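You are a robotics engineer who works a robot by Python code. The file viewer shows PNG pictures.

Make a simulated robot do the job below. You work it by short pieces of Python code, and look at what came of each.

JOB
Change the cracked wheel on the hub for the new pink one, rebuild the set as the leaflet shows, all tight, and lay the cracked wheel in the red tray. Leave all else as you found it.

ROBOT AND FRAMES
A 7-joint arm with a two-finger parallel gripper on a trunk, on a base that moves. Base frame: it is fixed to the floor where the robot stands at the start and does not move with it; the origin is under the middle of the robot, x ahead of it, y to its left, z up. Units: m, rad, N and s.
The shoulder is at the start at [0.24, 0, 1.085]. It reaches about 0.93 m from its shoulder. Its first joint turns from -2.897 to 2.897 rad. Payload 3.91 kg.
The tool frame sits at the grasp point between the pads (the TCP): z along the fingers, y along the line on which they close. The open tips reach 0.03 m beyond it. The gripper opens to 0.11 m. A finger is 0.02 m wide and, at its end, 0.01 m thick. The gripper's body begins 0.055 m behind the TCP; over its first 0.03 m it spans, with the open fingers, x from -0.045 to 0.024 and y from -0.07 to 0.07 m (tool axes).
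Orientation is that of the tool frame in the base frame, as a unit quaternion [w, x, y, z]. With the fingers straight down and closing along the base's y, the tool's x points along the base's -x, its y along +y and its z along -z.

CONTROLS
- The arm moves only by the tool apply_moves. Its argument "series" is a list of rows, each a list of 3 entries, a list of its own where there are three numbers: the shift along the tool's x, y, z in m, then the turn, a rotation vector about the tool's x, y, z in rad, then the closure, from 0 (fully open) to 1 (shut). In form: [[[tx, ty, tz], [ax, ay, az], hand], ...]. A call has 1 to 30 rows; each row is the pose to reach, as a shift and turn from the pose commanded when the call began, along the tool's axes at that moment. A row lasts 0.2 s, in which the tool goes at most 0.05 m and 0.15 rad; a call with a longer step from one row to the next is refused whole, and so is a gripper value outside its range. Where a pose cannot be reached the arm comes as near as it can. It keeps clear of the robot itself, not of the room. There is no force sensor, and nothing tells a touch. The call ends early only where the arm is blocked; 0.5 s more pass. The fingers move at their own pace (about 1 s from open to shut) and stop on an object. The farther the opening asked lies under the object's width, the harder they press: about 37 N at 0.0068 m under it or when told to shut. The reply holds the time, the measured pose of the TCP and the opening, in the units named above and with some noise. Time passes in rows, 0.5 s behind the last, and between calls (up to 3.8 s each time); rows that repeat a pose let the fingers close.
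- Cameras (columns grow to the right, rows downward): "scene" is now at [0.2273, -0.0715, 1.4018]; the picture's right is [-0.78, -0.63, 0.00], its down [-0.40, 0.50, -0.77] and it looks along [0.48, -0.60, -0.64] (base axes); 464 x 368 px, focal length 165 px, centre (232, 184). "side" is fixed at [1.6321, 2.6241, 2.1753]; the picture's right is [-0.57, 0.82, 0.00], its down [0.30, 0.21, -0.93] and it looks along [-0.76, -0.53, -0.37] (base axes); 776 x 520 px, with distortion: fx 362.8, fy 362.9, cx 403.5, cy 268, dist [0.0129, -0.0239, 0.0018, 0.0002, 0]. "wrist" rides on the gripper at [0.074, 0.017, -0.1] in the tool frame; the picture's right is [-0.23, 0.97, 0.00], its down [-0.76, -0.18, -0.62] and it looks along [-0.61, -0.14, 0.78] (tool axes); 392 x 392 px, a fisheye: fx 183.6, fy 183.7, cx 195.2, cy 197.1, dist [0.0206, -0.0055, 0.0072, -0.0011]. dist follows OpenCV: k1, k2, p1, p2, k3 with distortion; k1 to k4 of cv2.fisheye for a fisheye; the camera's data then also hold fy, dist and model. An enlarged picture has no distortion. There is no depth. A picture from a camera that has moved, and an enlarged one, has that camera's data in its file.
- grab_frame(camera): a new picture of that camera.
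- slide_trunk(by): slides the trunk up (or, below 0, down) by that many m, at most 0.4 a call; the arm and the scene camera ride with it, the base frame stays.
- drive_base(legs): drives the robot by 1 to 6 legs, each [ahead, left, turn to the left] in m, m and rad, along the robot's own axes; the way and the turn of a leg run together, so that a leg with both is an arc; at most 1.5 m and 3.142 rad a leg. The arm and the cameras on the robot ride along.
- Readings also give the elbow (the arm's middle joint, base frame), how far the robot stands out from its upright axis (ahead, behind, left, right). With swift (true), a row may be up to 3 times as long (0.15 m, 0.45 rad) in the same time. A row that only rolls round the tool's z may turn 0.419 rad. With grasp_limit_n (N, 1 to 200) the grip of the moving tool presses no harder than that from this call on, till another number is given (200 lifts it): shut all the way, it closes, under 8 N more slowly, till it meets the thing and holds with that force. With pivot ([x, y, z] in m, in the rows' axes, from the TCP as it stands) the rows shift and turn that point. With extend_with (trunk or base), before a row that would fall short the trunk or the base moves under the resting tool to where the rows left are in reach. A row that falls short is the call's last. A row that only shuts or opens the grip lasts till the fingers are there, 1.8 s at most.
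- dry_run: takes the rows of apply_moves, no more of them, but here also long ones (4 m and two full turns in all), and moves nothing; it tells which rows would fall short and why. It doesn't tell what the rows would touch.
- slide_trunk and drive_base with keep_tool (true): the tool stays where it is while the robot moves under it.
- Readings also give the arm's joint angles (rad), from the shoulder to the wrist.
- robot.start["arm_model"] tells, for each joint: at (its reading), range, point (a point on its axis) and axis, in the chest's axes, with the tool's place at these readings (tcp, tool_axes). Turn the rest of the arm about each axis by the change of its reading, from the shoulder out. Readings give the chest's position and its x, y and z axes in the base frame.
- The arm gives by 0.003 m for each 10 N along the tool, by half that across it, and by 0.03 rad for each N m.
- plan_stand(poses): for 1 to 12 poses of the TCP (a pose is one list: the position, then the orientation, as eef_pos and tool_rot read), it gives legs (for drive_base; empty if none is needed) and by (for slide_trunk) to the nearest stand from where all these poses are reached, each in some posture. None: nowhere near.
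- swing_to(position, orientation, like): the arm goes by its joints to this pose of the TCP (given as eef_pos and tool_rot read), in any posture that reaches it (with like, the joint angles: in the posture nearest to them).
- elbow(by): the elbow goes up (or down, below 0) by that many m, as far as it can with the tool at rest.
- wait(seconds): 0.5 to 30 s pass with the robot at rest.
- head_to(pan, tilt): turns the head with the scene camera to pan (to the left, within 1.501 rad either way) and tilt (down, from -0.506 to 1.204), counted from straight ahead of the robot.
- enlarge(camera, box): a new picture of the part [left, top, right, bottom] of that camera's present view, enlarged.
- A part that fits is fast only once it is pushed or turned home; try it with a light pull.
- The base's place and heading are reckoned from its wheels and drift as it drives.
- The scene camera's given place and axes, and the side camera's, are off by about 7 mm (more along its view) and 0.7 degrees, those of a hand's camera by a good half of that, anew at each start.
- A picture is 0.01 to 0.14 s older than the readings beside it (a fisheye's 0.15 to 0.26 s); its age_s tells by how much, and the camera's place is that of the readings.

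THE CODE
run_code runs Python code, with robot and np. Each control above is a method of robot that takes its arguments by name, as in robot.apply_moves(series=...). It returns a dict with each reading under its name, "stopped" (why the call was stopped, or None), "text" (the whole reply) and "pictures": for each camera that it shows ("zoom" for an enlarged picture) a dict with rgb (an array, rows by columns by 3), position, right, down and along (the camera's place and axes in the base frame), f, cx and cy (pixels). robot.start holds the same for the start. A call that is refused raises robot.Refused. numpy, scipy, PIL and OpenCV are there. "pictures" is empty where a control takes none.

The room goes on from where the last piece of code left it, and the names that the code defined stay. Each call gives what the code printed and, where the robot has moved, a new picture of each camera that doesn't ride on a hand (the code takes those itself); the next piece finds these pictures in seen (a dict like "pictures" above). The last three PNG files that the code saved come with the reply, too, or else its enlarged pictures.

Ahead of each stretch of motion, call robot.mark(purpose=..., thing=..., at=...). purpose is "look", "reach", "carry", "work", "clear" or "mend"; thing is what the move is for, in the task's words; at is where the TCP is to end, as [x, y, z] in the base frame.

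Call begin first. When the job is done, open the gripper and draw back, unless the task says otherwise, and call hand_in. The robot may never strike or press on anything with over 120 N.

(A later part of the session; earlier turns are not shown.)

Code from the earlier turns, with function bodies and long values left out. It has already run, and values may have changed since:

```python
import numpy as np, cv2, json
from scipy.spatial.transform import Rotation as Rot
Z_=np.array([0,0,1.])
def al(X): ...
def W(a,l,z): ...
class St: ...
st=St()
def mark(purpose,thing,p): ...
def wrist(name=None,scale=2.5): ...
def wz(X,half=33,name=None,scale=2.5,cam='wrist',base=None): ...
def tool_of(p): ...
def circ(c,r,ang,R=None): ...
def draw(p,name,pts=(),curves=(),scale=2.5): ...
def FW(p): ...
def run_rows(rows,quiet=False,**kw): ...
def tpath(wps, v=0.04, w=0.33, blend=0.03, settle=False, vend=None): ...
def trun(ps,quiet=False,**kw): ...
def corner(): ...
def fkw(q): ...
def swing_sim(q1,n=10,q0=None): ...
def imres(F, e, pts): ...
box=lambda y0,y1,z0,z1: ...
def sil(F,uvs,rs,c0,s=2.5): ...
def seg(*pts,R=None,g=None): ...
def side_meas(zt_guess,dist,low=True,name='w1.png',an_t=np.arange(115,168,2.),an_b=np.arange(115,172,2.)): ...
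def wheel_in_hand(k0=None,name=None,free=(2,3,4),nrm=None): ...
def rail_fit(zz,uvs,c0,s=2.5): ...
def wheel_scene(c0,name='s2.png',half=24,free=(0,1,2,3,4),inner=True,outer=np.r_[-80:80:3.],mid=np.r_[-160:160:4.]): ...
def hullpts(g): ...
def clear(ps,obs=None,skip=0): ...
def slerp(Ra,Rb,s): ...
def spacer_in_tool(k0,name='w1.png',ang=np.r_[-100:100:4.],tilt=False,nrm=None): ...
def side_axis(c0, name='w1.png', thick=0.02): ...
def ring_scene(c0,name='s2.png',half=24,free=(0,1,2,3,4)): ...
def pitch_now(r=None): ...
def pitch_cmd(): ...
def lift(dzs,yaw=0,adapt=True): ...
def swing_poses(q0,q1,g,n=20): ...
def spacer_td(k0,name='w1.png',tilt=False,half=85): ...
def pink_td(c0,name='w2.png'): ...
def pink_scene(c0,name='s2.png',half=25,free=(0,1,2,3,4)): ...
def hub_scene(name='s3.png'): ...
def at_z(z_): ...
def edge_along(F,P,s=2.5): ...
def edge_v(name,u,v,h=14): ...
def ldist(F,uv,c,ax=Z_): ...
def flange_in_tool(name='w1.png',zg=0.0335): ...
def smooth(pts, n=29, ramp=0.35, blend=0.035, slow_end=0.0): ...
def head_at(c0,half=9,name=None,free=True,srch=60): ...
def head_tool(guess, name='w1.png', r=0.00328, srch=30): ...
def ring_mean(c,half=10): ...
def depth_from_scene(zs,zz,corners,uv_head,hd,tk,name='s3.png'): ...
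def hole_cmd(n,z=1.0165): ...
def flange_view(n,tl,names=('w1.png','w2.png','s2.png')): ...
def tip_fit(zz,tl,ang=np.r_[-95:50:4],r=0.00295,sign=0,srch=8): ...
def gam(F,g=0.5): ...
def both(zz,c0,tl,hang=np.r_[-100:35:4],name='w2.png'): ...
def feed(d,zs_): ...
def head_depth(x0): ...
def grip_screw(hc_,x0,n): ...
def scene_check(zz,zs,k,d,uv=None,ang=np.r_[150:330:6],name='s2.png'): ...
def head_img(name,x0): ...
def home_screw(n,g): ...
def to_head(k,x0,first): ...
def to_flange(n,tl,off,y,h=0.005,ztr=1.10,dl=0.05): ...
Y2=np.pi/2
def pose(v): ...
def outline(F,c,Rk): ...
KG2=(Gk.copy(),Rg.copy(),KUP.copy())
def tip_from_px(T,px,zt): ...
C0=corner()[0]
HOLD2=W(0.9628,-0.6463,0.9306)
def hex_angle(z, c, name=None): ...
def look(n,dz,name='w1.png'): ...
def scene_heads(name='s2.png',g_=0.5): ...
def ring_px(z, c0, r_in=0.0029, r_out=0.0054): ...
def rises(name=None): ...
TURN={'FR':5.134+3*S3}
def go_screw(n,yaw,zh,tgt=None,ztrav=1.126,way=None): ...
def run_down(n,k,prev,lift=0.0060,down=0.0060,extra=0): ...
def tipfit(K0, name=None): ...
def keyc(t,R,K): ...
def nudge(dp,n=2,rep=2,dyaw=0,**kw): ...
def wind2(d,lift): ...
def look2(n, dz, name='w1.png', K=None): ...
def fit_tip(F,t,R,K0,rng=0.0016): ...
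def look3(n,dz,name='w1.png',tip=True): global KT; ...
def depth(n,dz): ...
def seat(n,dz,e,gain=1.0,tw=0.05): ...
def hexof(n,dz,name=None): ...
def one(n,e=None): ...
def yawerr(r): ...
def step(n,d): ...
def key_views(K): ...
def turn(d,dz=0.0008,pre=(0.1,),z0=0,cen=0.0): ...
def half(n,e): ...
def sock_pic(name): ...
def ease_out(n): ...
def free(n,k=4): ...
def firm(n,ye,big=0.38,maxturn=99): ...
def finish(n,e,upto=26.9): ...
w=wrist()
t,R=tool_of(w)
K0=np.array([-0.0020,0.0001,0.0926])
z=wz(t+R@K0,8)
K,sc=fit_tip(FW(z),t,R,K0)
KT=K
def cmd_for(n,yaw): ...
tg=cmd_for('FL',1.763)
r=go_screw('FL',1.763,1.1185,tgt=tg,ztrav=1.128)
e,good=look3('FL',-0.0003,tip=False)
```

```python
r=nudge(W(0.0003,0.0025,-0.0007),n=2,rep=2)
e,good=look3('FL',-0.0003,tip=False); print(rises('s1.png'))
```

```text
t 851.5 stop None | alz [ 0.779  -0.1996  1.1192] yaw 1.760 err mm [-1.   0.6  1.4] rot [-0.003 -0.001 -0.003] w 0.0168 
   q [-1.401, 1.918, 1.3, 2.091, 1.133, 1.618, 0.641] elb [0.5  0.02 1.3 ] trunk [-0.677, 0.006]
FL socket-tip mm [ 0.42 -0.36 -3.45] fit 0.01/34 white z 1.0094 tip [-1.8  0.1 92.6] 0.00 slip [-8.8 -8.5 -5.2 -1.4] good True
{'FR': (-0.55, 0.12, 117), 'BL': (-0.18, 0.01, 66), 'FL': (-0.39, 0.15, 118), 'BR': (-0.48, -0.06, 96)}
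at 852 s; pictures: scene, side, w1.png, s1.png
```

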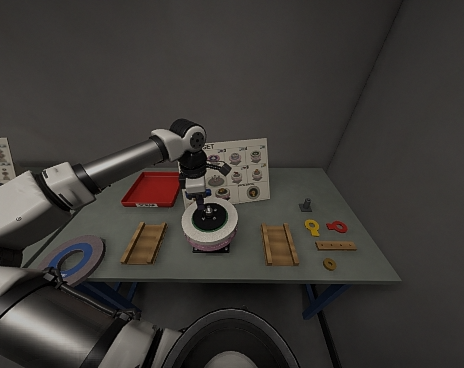

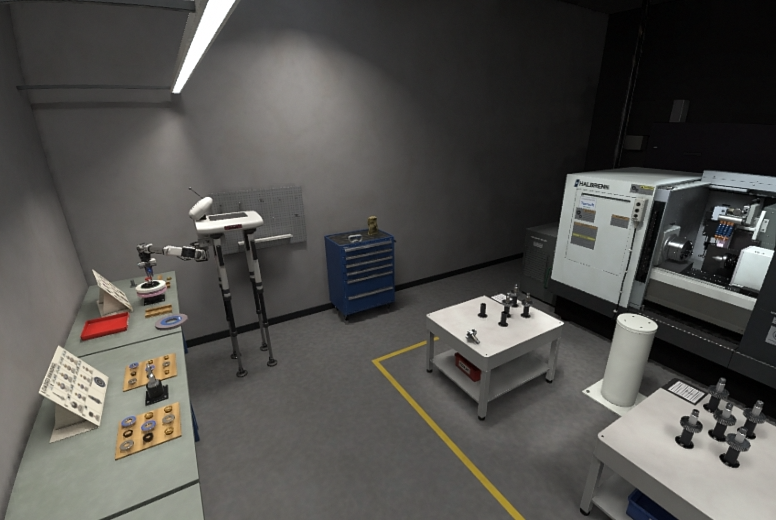

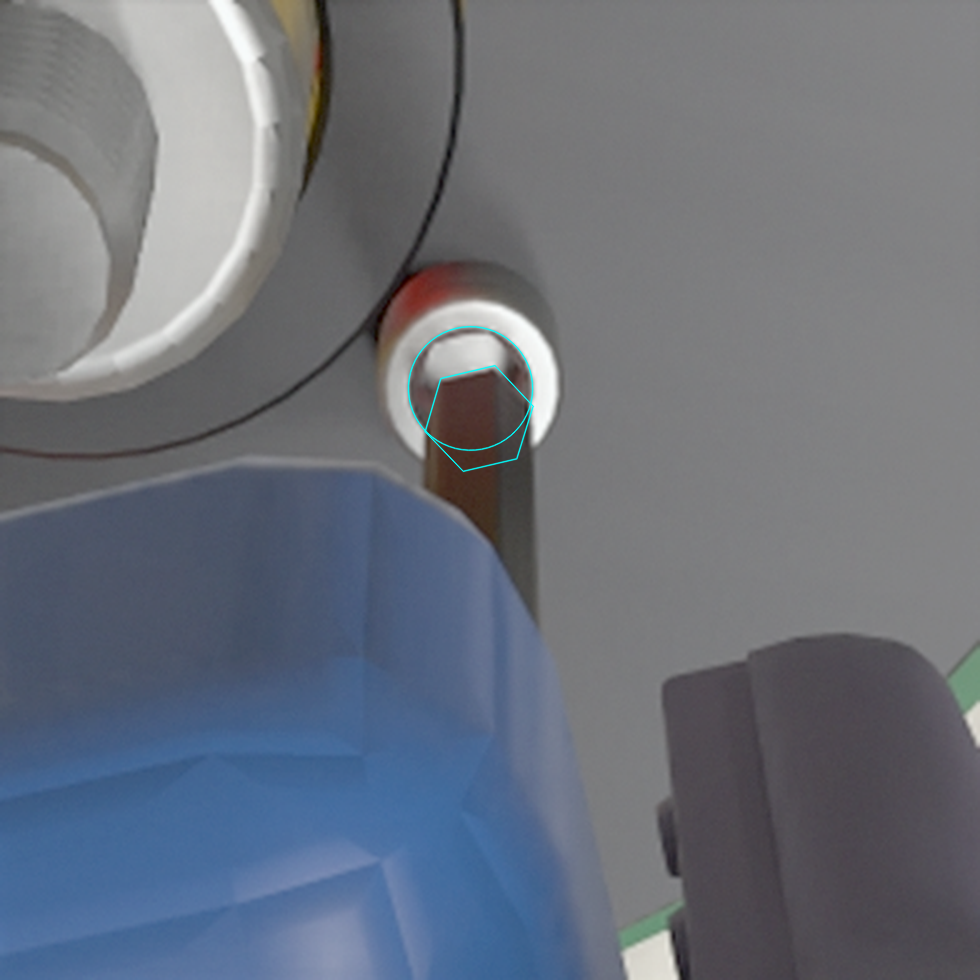

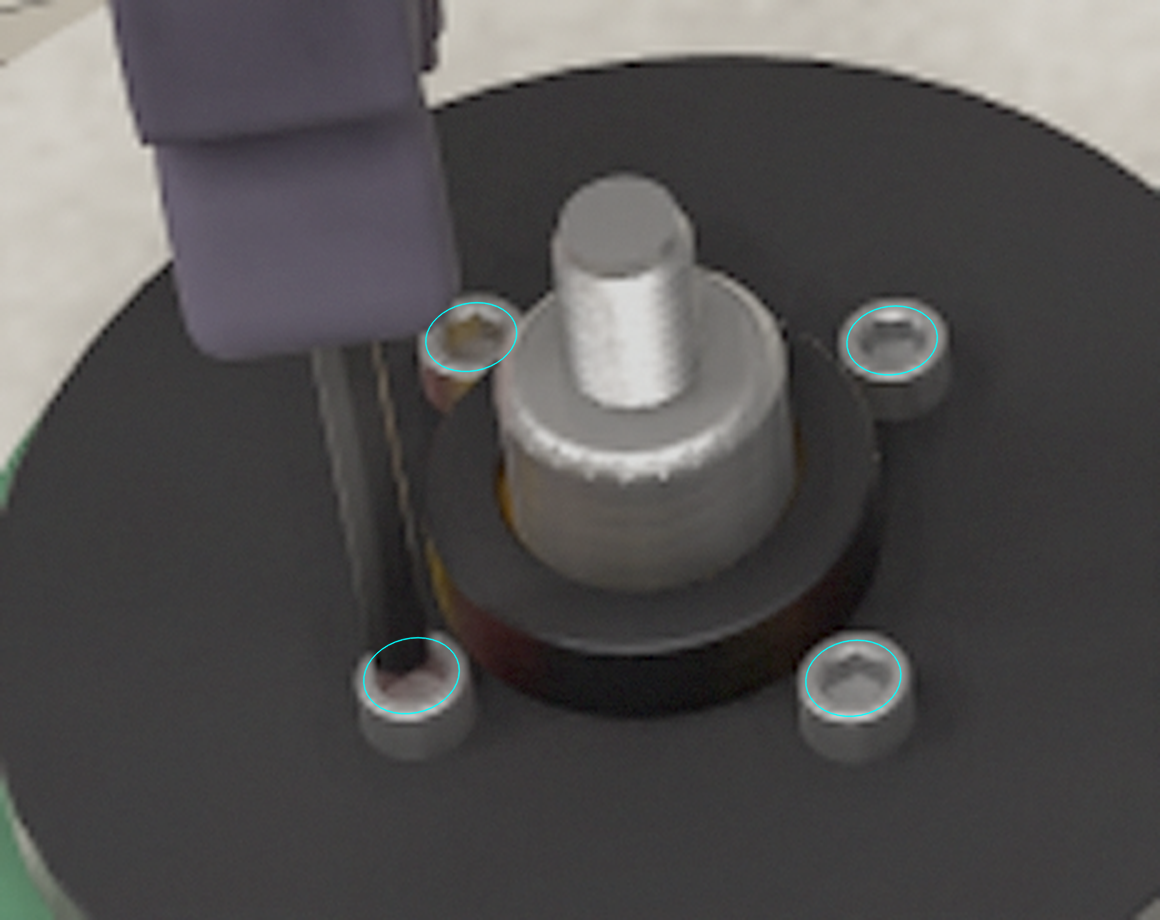

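```python
def step2(n,d,z=0.0):
    k=int(np.ceil(d/0.145)); rows=[]
    for i in range(k):
        a=d*(i+1)/k; s=KT-Rot.from_rotvec([0,0,a]).apply(KT)
        rows.append([[float(s[0]),float(s[1]),float(z)],[0,0,float(a)],1.0])
    r=run_rows(rows,quiet=True); assert not r['stopped']
    st.yaw-=d; TURN[n]+=d; ye=yawerr(r); wd=r['gripper_width']
    print('  turned %.2f yaw %.2f err %.4f w %.4f'%(TURN[n],st.yaw,ye,wd),(corner()[0]-C0).round(1)); return r,ye,wd
def again(n,e,first,top):
    if seat(n,-0.0003,e,gain=0.9,tw=0.03)<0.0008: print('not in'); return False
    TURN[n]-=0.32; w0=st.last['gripper_width']; c0=corner()[0]
    r,ye,wd=step2(n,first,z=0.0008); hist=[ye]
    while TURN[n]<top:
        if wd>w0+0.0004 or (len(hist)>1 and hist[-1]+hist[-2]>0.046): break
        r,ye,wd=step2(n,0.14); hist.append(ye)
    return True
ok=again('FL',e,0.43,28.45)
```

```text
seated 2.8 mm deep, z err 1.6
  turned 27.94 yaw 1.33 err 0.0201 w 0.0168 [-9.3 -9.2 -6.9 -3.9]
  turned 28.08 yaw 1.19 err 0.0142 w 0.0169 [-9.2 -9.  -7.4 -4.4]
  turned 28.22 yaw 1.05 err 0.0167 w 0.0169 [-9.1 -9.  -7.6 -5.3]
  turned 28.36 yaw 0.91 err 0.0201 w 0.0169 [-9.3 -9.  -7.7 -5.7]
  turned 28.50 yaw 0.77 err 0.0369 w 0.0182 [ -5.   -8.2 -14.5 -20.3]
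at 856 s; pictures: scene, side, 2305_zoom.png, 2307_zoom.png, 2309_zoom.png
```

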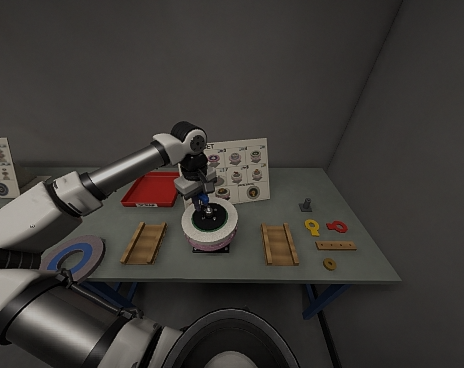

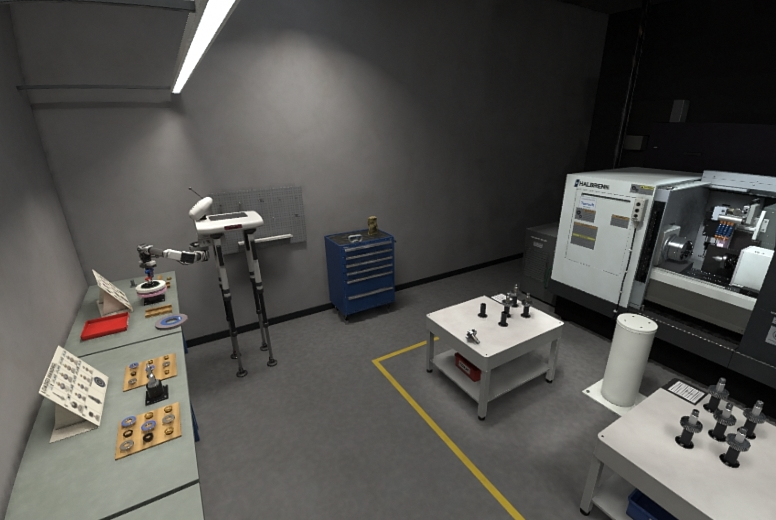

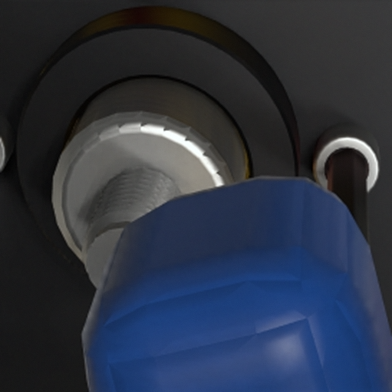

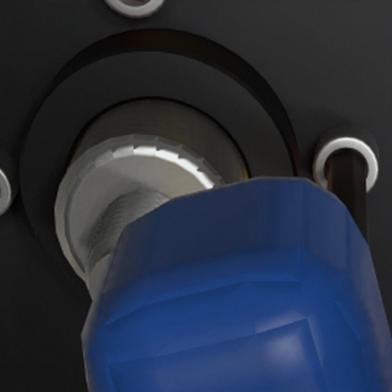

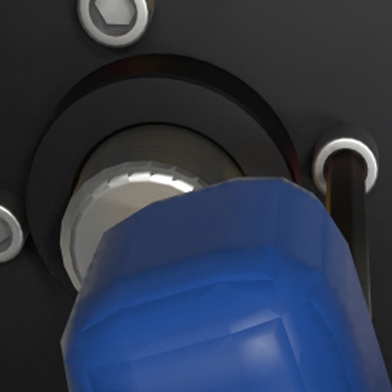

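```python
def ease_out2(n,tw=0.08):
    ys=np.array([0.0,0.13,0.24,0.32,0.36,0.36])+tw; zs=[0.0005,0.0015,0.004,0.0065,0.008,0.008]; rows=[]
    for y,z in zip(ys,zs):
        s=KT-Rot.from_rotvec([0,0,-y]).apply(KT); rows.append([[float(s[0]),float(s[1]),-z],[0,0,float(-y)],1.0])
    r=run_rows(rows); st.yaw+=ys[-1]; ze=(r['eef_pos'][2]-st.p[2])*1000
    dp=depth(n,-0.0002); print('  depth %.1f'%(dp*1000),(corner()[0]-C0).round(1)); return dp<-0.0012 and ze>-1
ok=ease_out2('FL',0.08)
if not ok: ok=free('FL',2)
key_views(KT)
```

```text
t 857.9 stop None | alz [ 0.7797 -0.1994  1.1168] yaw 1.215 err mm [ 0.3  1.1 -1.9] rot [-0.004  0.007  0.002] w 0.0168 
   q [-1.393, 1.888, 1.297, 2.098, 1.154, 1.635, 1.168] elb [0.5  0.02 1.29] trunk [-0.677, 0.006]
  depth 1.6 [-12.5 -11.5  -8.   -2.3]
yaw 1.273 err -0.0030 z err 1.8 w 0.0168 [-12.4 -11.5  -8.   -2.7] depth -5.1
off [ 0.002  -0.0004 -0.0001] white 1.008804305054027
at 858 s; pictures: scene, side, w1.png, s1.png
```

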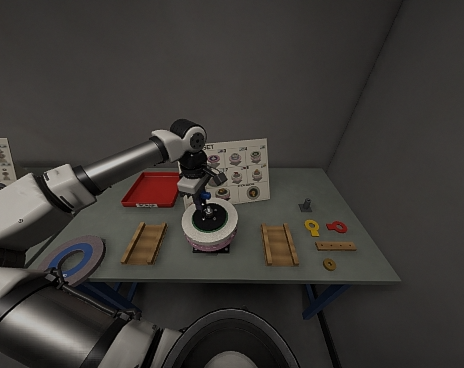

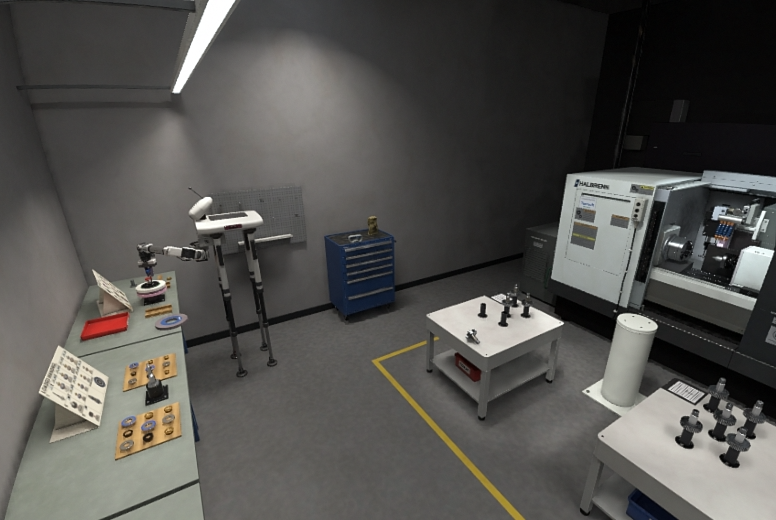

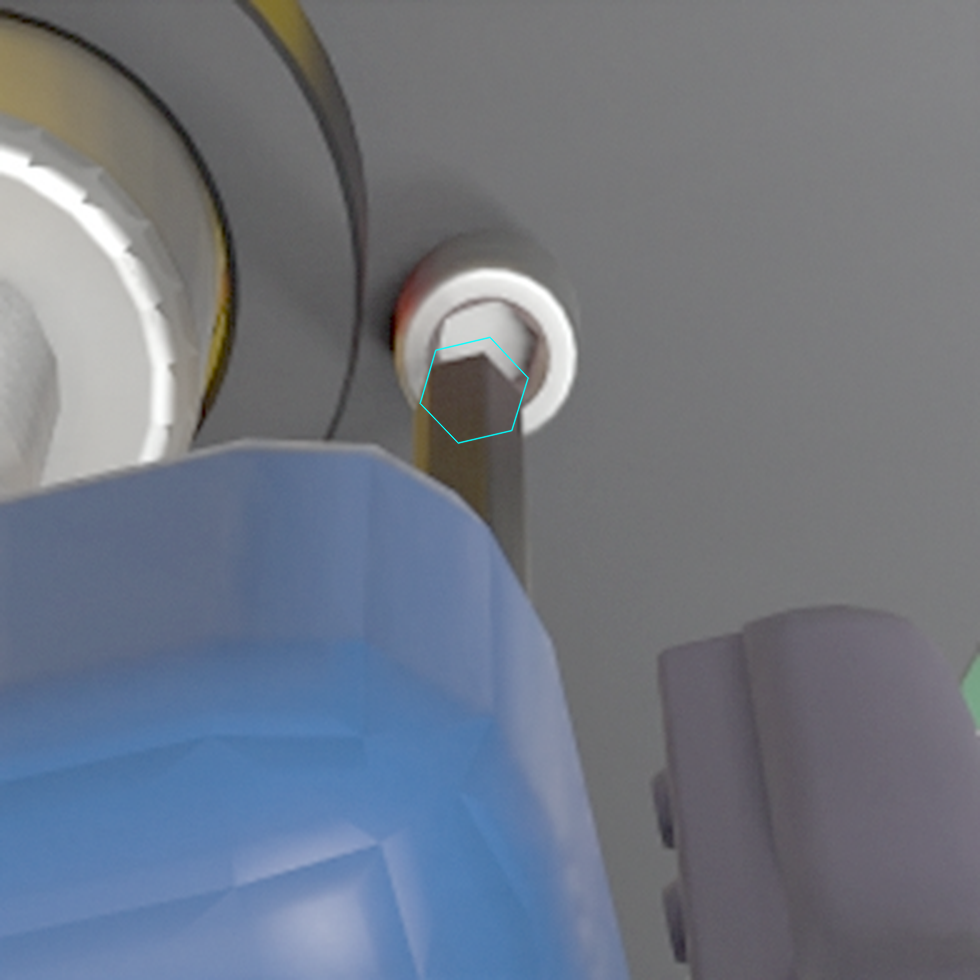

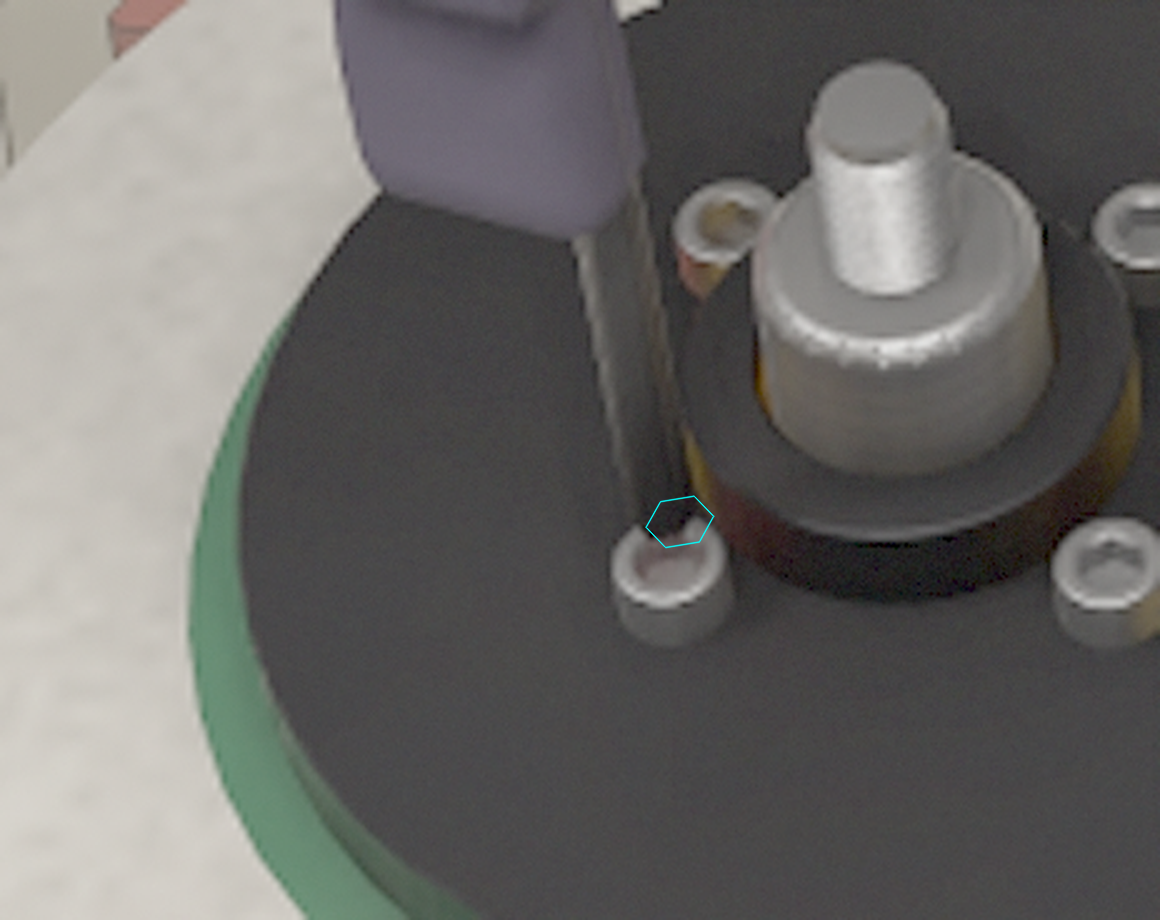

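```python
w=wrist(); t,R=tool_of(w); K0=np.array([-0.0025,-0.0004,0.0926]); z=wz(t+R@K0,8); K,sc=fit_tip(FW(z),t,R,K0); print(K,sc); KT=K
for n in ['FR','BR']: hexof(n,-0.0003,'h_%s.png'%n)
```

```text
[-0.0025 -0.0003  0.0926] 1.1332415167229521
FR corner 50.0 fit 0.06/30 start yaws [np.float64(4.538)]
BR corner 43.0 fit 0.11/38 start yaws [np.float64(4.416)]
at 858 s; pictures: h_FR.png, h_BR.png
```

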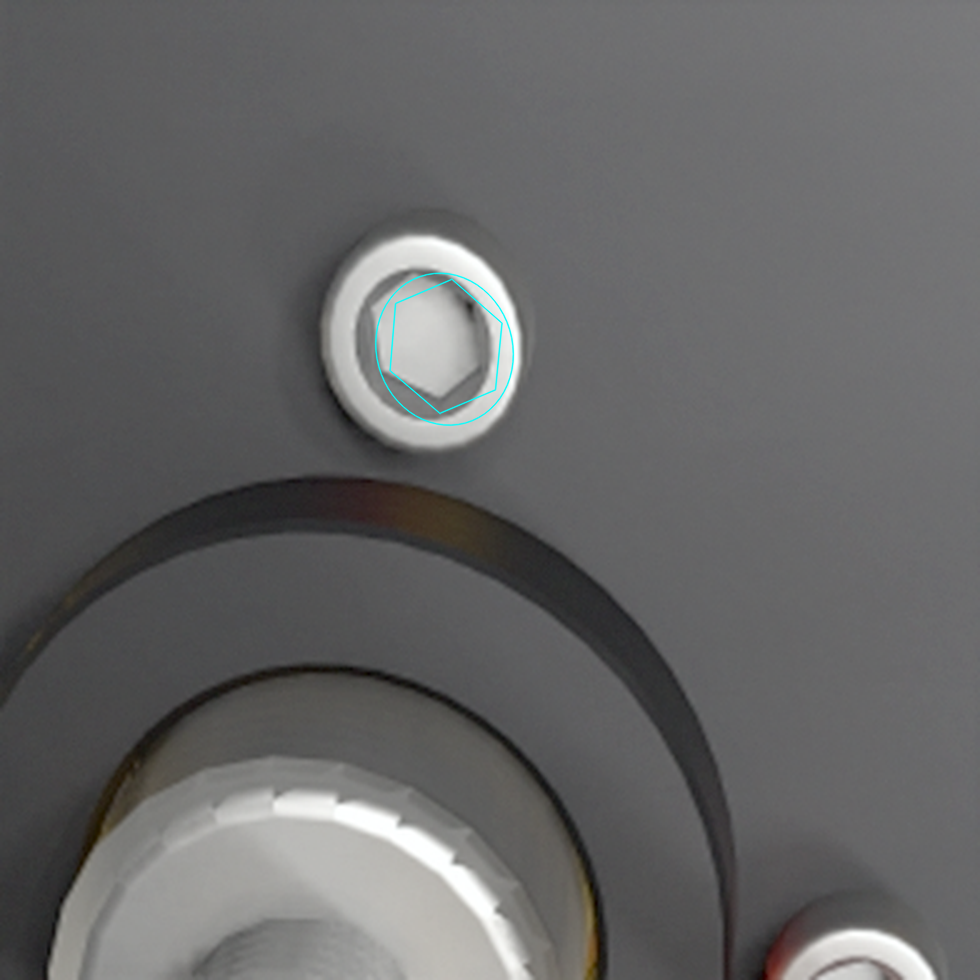

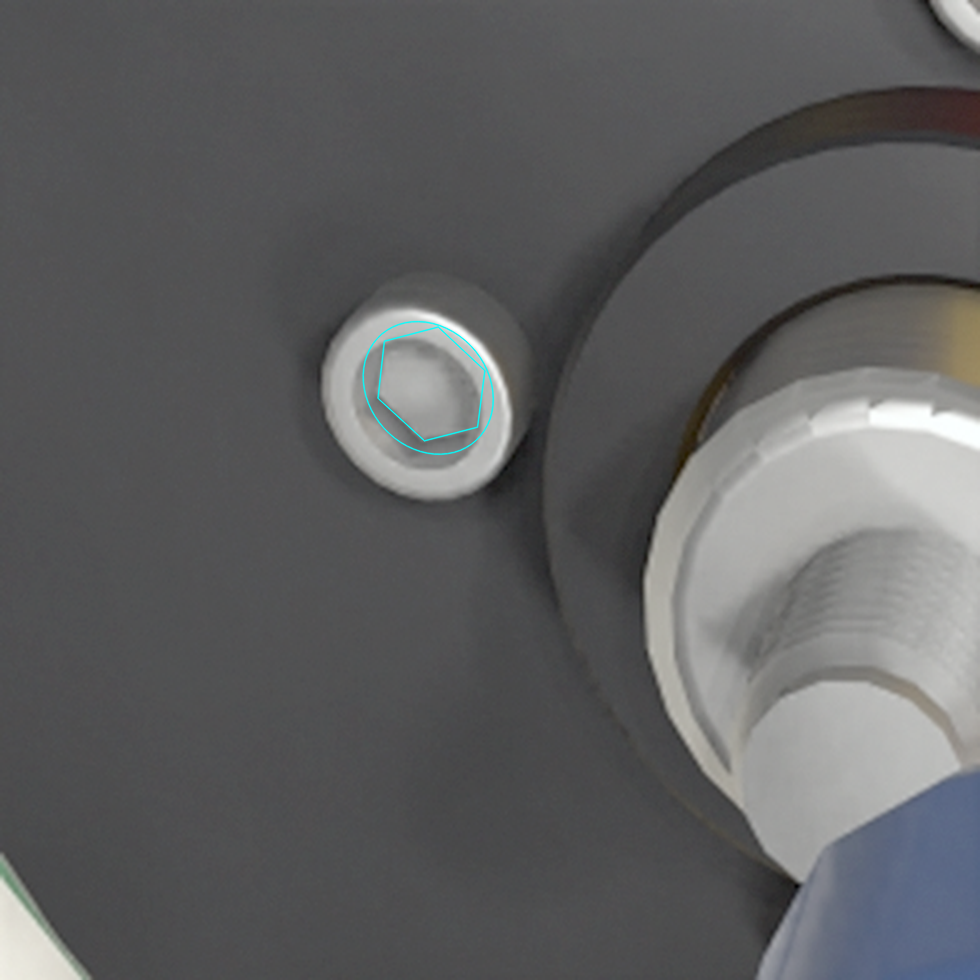

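```python
tg=W(0.8183,-0.2387,1.1)
mark('work','socket screw',tg*[1,1,0]+Z_*1.112)
r=go_screw('BR',2.27,1.1178,tgt=tg,ztrav=1.128,way=1)
e,good=look3('BR',-0.0003,tip=False); print(rises('s1.png'))
```

```text
t 860.9 stop None | alz [ 0.8194 -0.2388  1.1186] yaw 2.274 err mm [ 1.1 -0.1  0.8] rot [-0.001  0.002  0.004] w 0.0168 
   q [-1.227, 1.909, 1.344, 1.998, 1.166, 1.627, 0.052] elb [0.55 0.   1.29] trunk [-0.677, 0.006]
BR socket-tip mm [ 0.7   0.3  -2.08] fit 0.04/33 white z 1.0086 tip [-2.5 -0.3 92.6] 0.00 slip [-13.2 -12.5  -9.8  -8. ] good True
{'FR': (-0.46, 0.26, 95), 'BL': (-0.11, 0.13, 55), 'FL': (-0.19, 0.23, 95), 'BR': (-0.3, 0.04, 91)}
at 861 s; pictures: scene, side, w1.png, s1.png
```

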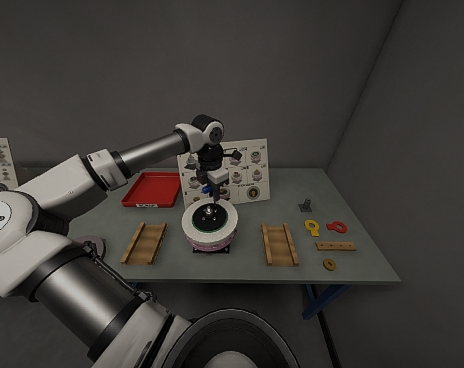

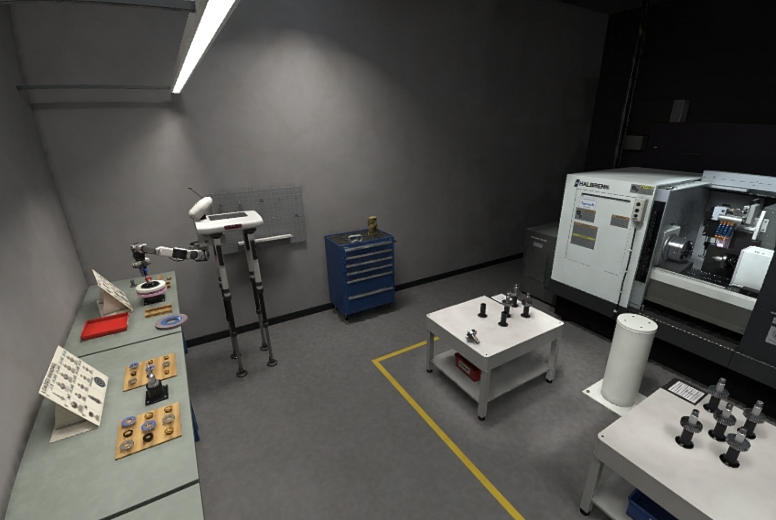

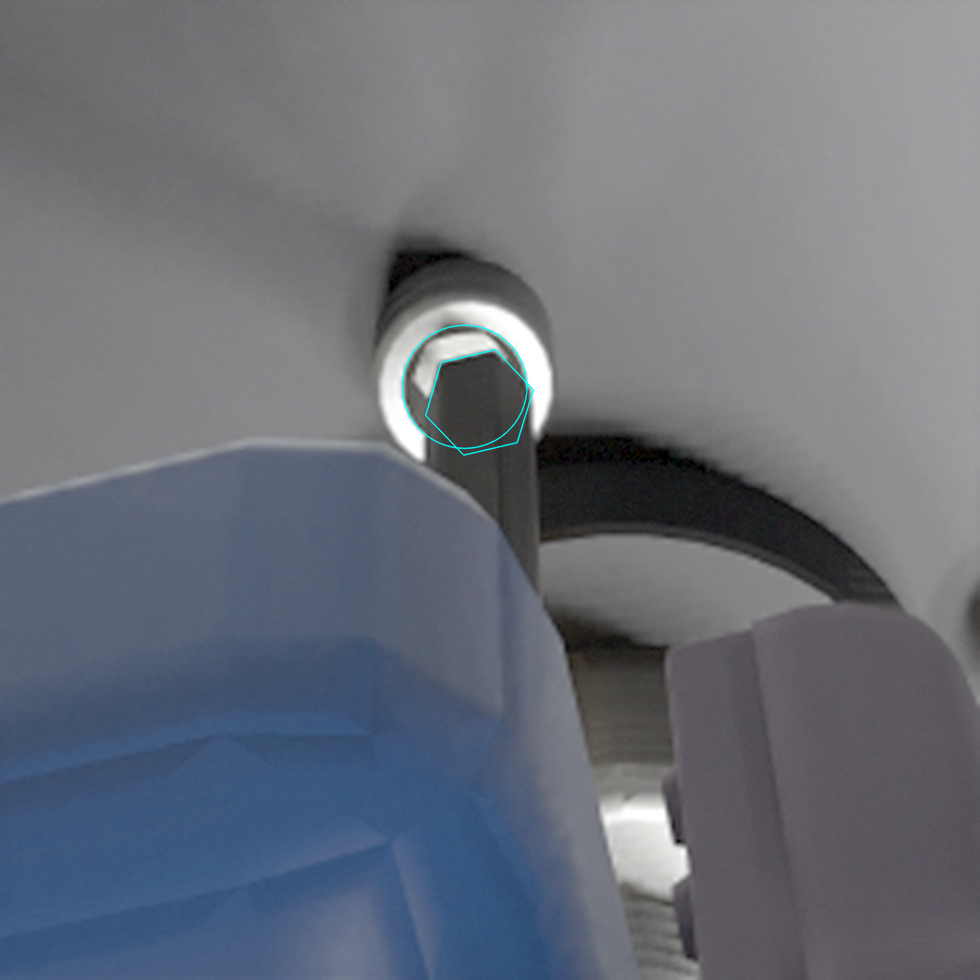

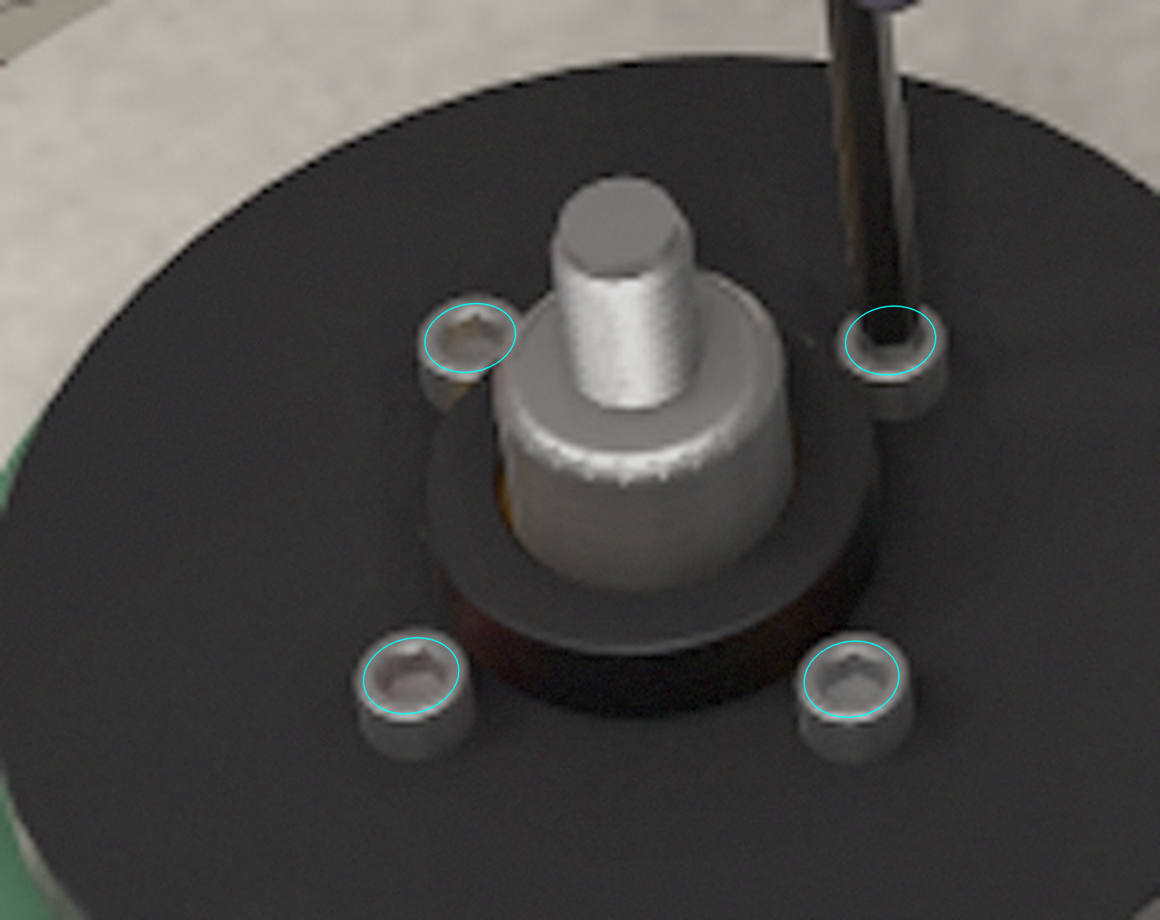

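```python
KP=KT+np.array([0.0014,0.0002,0])
def step2(n,d,z=0.0):
    k=int(np.ceil(d/0.145)); rows=[]
    for i in range(k):
        a=d*(i+1)/k; s=KP-Rot.from_rotvec([0,0,a]).apply(KP)
        rows.append([[float(s[0]),float(s[1]),float(z)],[0,0,float(a)],1.0])
    r=run_rows(rows,quiet=True); assert not r['stopped']
    st.yaw-=d; TURN[n]+=d; ye=yawerr(r); wd=r['gripper_width']
    print('  turned %.2f yaw %.2f err %.4f w %.4f'%(TURN[n],st.yaw,ye,wd),(corner()[0]-C0).round(1)); return r,ye,wd
n='BR'
if seat(n,-0.0003,e,gain=0.9,tw=0.03)>0.0008:
    TURN[n]-=0.32; w0=st.last['gripper_width']
    r,ye,wd=step2(n,0.86,z=0.0008)
    while TURN[n]<29.3 and wd<w0+0.0005 and ye<0.03:
        r,ye,wd=step2(n,0.14)
    print(rises('s1.png'))
```

```text
seated 1.2 mm deep, z err 4.7
  turned 27.95 yaw 1.41 err 0.0129 w 0.0168 [-13.6 -13.2 -10.7  -4.9]
  turned 28.09 yaw 1.27 err 0.0178 w 0.0169 [-13.5 -13.  -10.5  -5.1]
  turned 28.23 yaw 1.13 err 0.0181 w 0.0169 [-13.3 -12.5 -10.6  -6.4]
  turned 28.37 yaw 0.99 err 0.0329 w 0.0184 [ -9.8 -13.5 -20.5 -25.1]
{'FR': (-0.61, 0.26, 97), 'BL': (-0.17, 0.13, 52), 'FL': (-0.36, 0.27, 94), 'BR': (-0.35, 0.1, 100)}
at 866 s; pictures: scene, side, s1.png
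```

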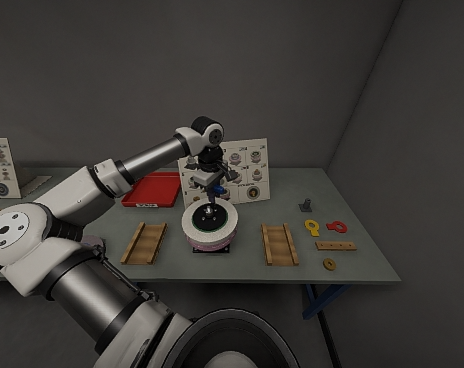

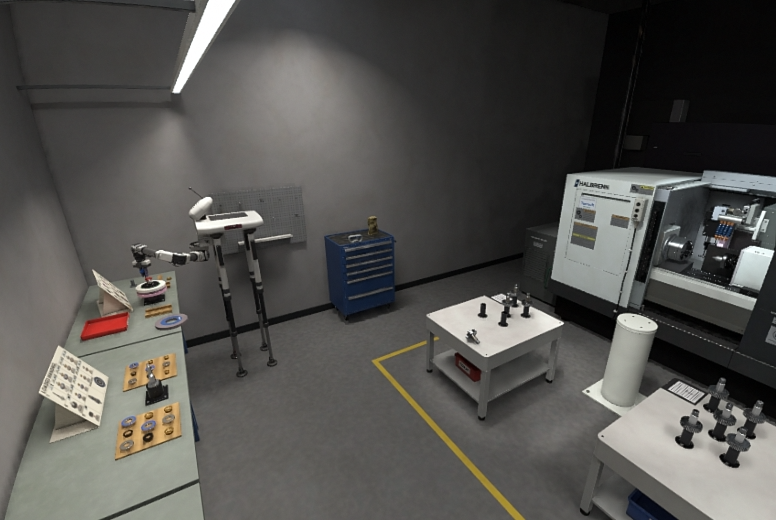

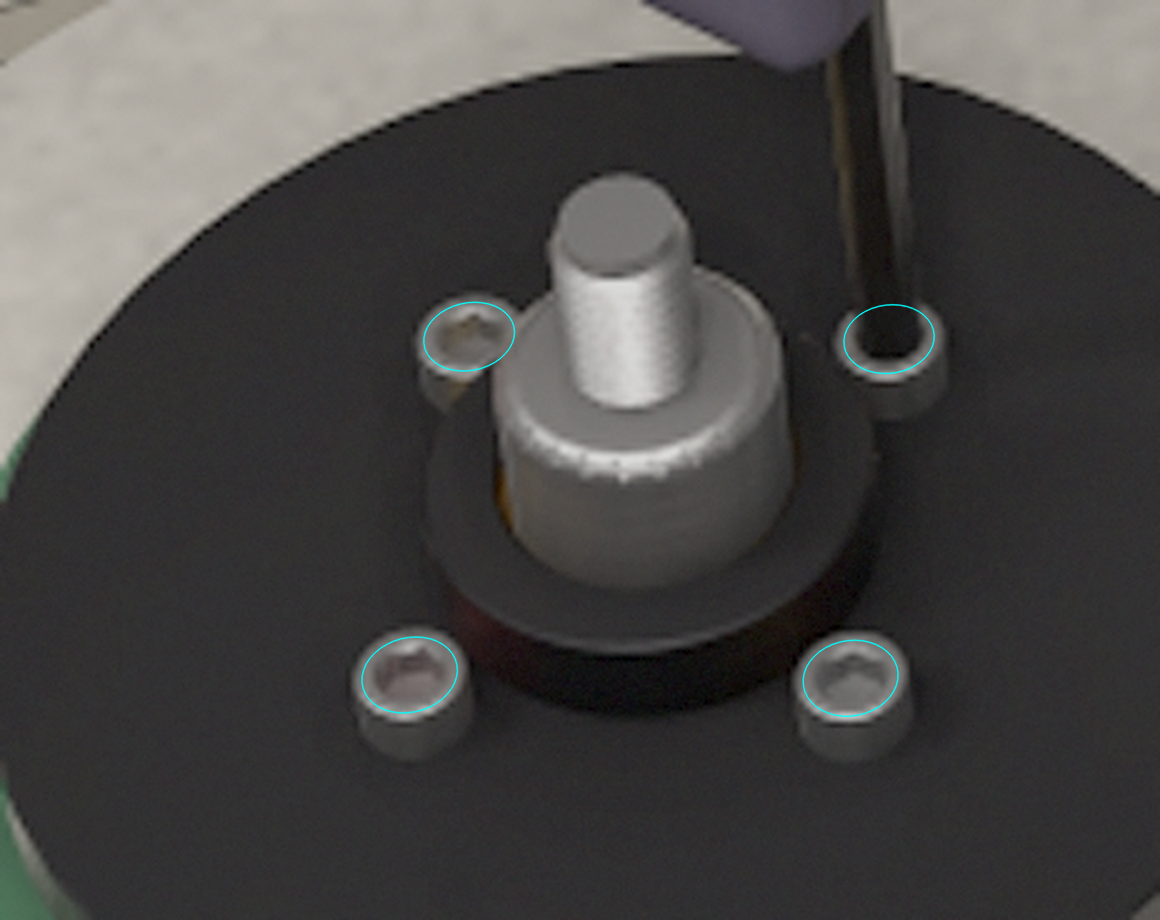

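```python
def ease_out2(n,tw=0.08):
    ys=np.array([0.0,0.13,0.24,0.32,0.37,0.38])+tw; zs=[0.0005,0.0015,0.004,0.0065,0.008,0.008]; rows=[]
    for y,z in zip(ys,zs):
        s=KP-Rot.from_rotvec([0,0,-y]).apply(KP); rows.append([[float(s[0]),float(s[1]),-z],[0,0,float(-y)],1.0])
    r=run_rows(rows); st.yaw+=ys[-1]; ze=(r['eef_pos'][2]-st.p[2])*1000
    dp=depth(n,-0.0002); print('  depth %.1f'%(dp*1000),(corner()[0]-C0).round(1)); return ze>-0.5
ok=ease_out2('BR',0.12)
if not ok: ok=free('BR',2)
key_views(KT)
print(HOLD2, al(HOLD2) if len(np.shape(HOLD2)) else '', al(KG2[0]), KG2[1:])
```

```text
t 867.9 stop None | alz [ 0.8197 -0.2372  1.118 ] yaw 1.488 err mm [ 1.6  1.4 -0.7] rot [-0.002 -0.003 -0.002] w 0.0169 
   q [-1.218, 1.866, 1.312, 2.0, 1.196, 1.669, 0.819] elb [0.56 0.   1.28] trunk [-0.677, 0.006]
  depth -3.1 [-10.4 -10.   -6.8  -1.8]
yaw 1.550 err 0.0012 z err 3.0 w 0.0169 [-11.2 -10.5  -7.1  -1.8] depth -2.4
off [ 0.002  -0.0007 -0.0036] white 1.0122729974341906
[ 0.6361 -0.9696  0.9306] [ 0.9628 -0.6463  0.9306] [ 0.9631 -0.6519  0.9726] (array([[-0.3824, -0.9232,  0.0372],
       [-0.9208,  0.3842,  0.0681],
       [-0.0771, -0.0082, -0.997 ]]), array([ 0.6365, -0.9706,  0.9728]))
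at 869 s; pictures: scene, side, w1.png, s1.png
```

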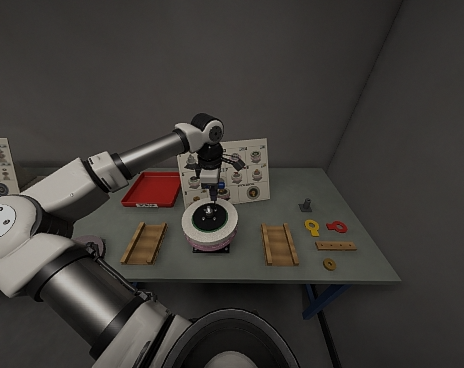

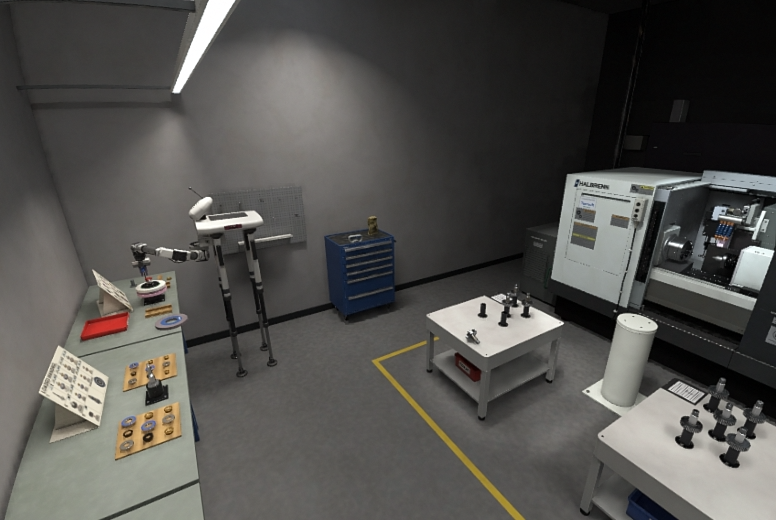

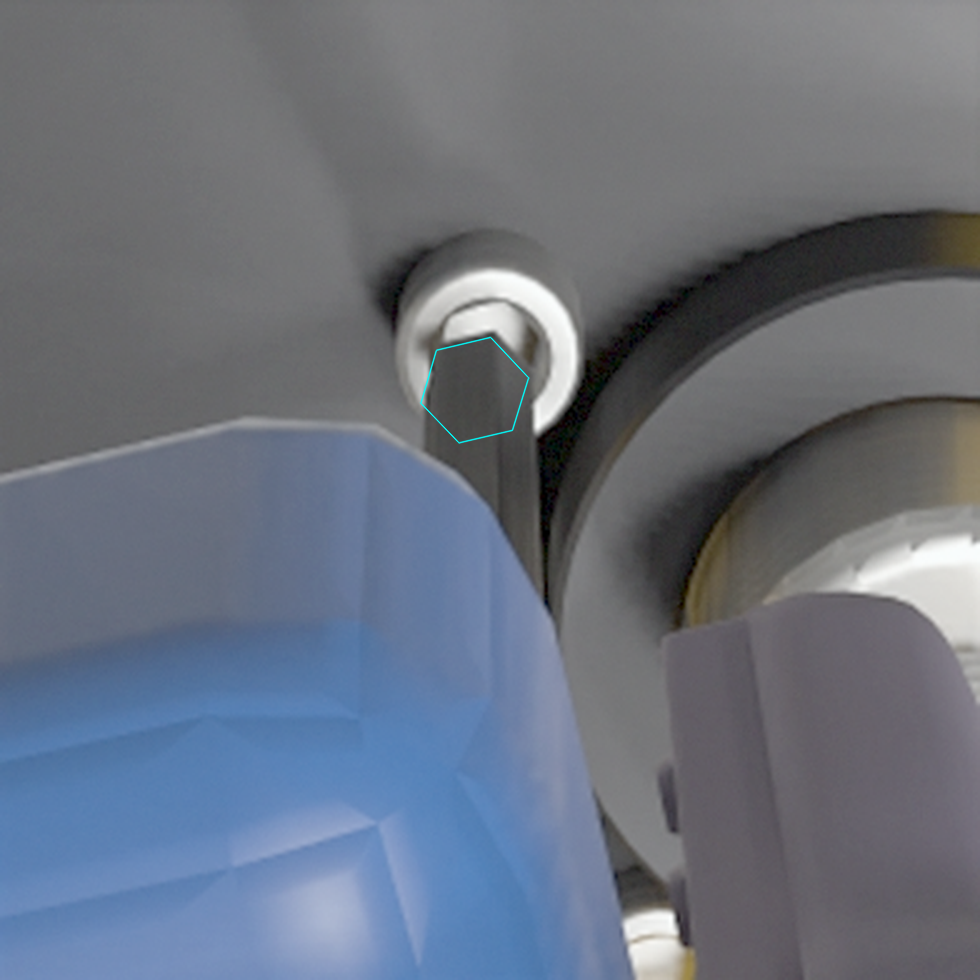

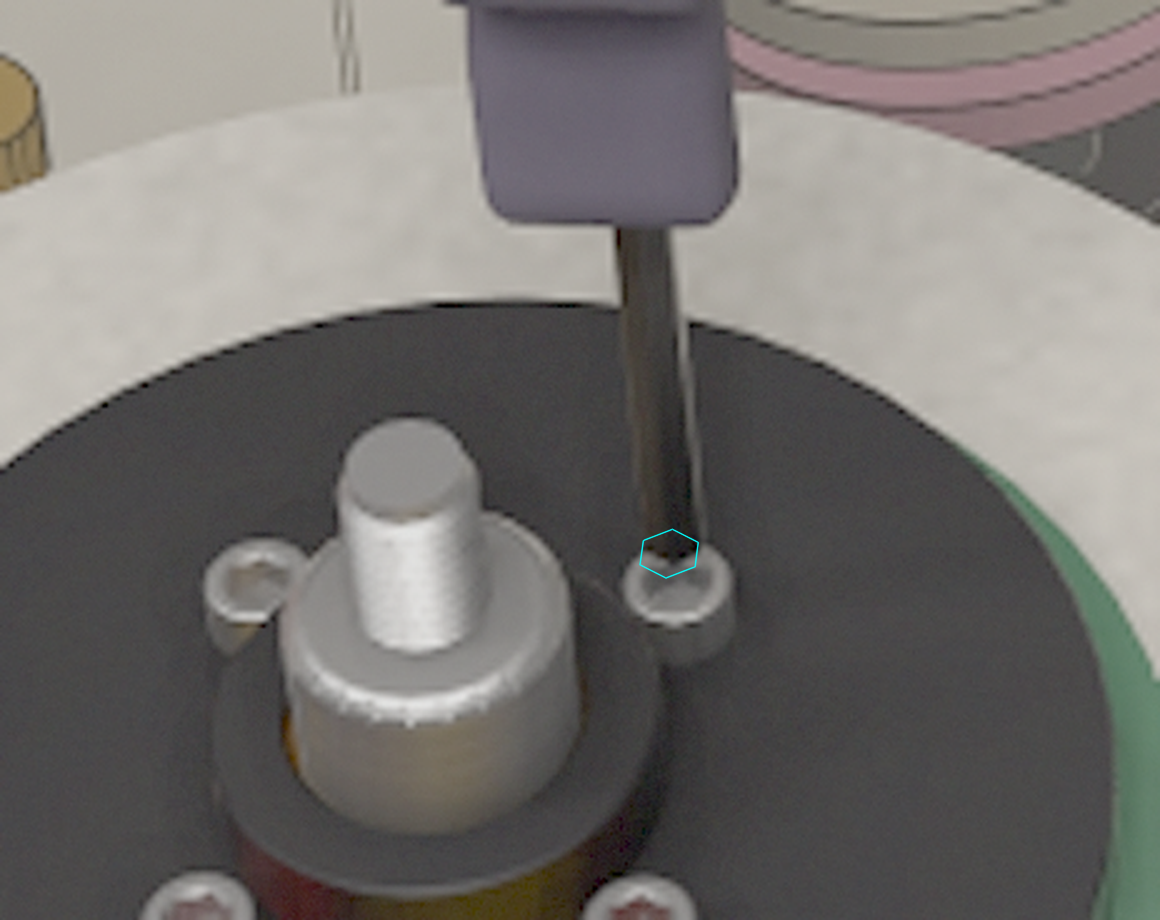

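```python
KT=np.array([-0.0022,0.0,0.0926])
hov=W(0.9630,-0.6485,1.032)
mark('carry','hex key',W(0.9630,-0.6485,0.976))
ps=tpath([(st.p+Z_*0.022+W(0.004,-0.008,0),st.yaw,1.0,0.02),(W(0.845,-0.37,1.135),Y2,1.0),(W(0.9630,-0.6485,1.075),Y2,1.0),(hov,Y2,1.0,0.022)],v=0.044,settle=True); ps.append(ps[-1])
print(len(ps)); r=trun(ps)
w=wrist(); t,R=tool_of(w); print(al(t),al(t-st.p))
z=wz(t+R@KT-Z_*0.008,14); draw(gam(FW(z),0.55),'w1.png',curves=keyc(t,R,KT)[:1]+[circ(HOLD2+(t-st.p),0.00425,np.linspace(0,6.29,40))])
zs=wz(HOLD2+Z_*0.01,10,'s1.png',cam='scene')
```

```text
18
t 872.7 stop None | alz [ 0.9623 -0.6491  1.0335] yaw 1.574 err mm [-0.7 -0.6  1.5] rot [ 0.001 -0.003  0.003] w 0.0169 
   q [0.035, 1.765, 1.674, 1.045, 1.354, 1.58, 0.501] elb [ 0.76 -0.35  1.23] trunk [-0.677, 0.006]
[ 0.9629 -0.6494  1.0352] [-0.0001 -0.0009  0.0032]
at 873 s; pictures: scene, side, w1.png, s1.png
```

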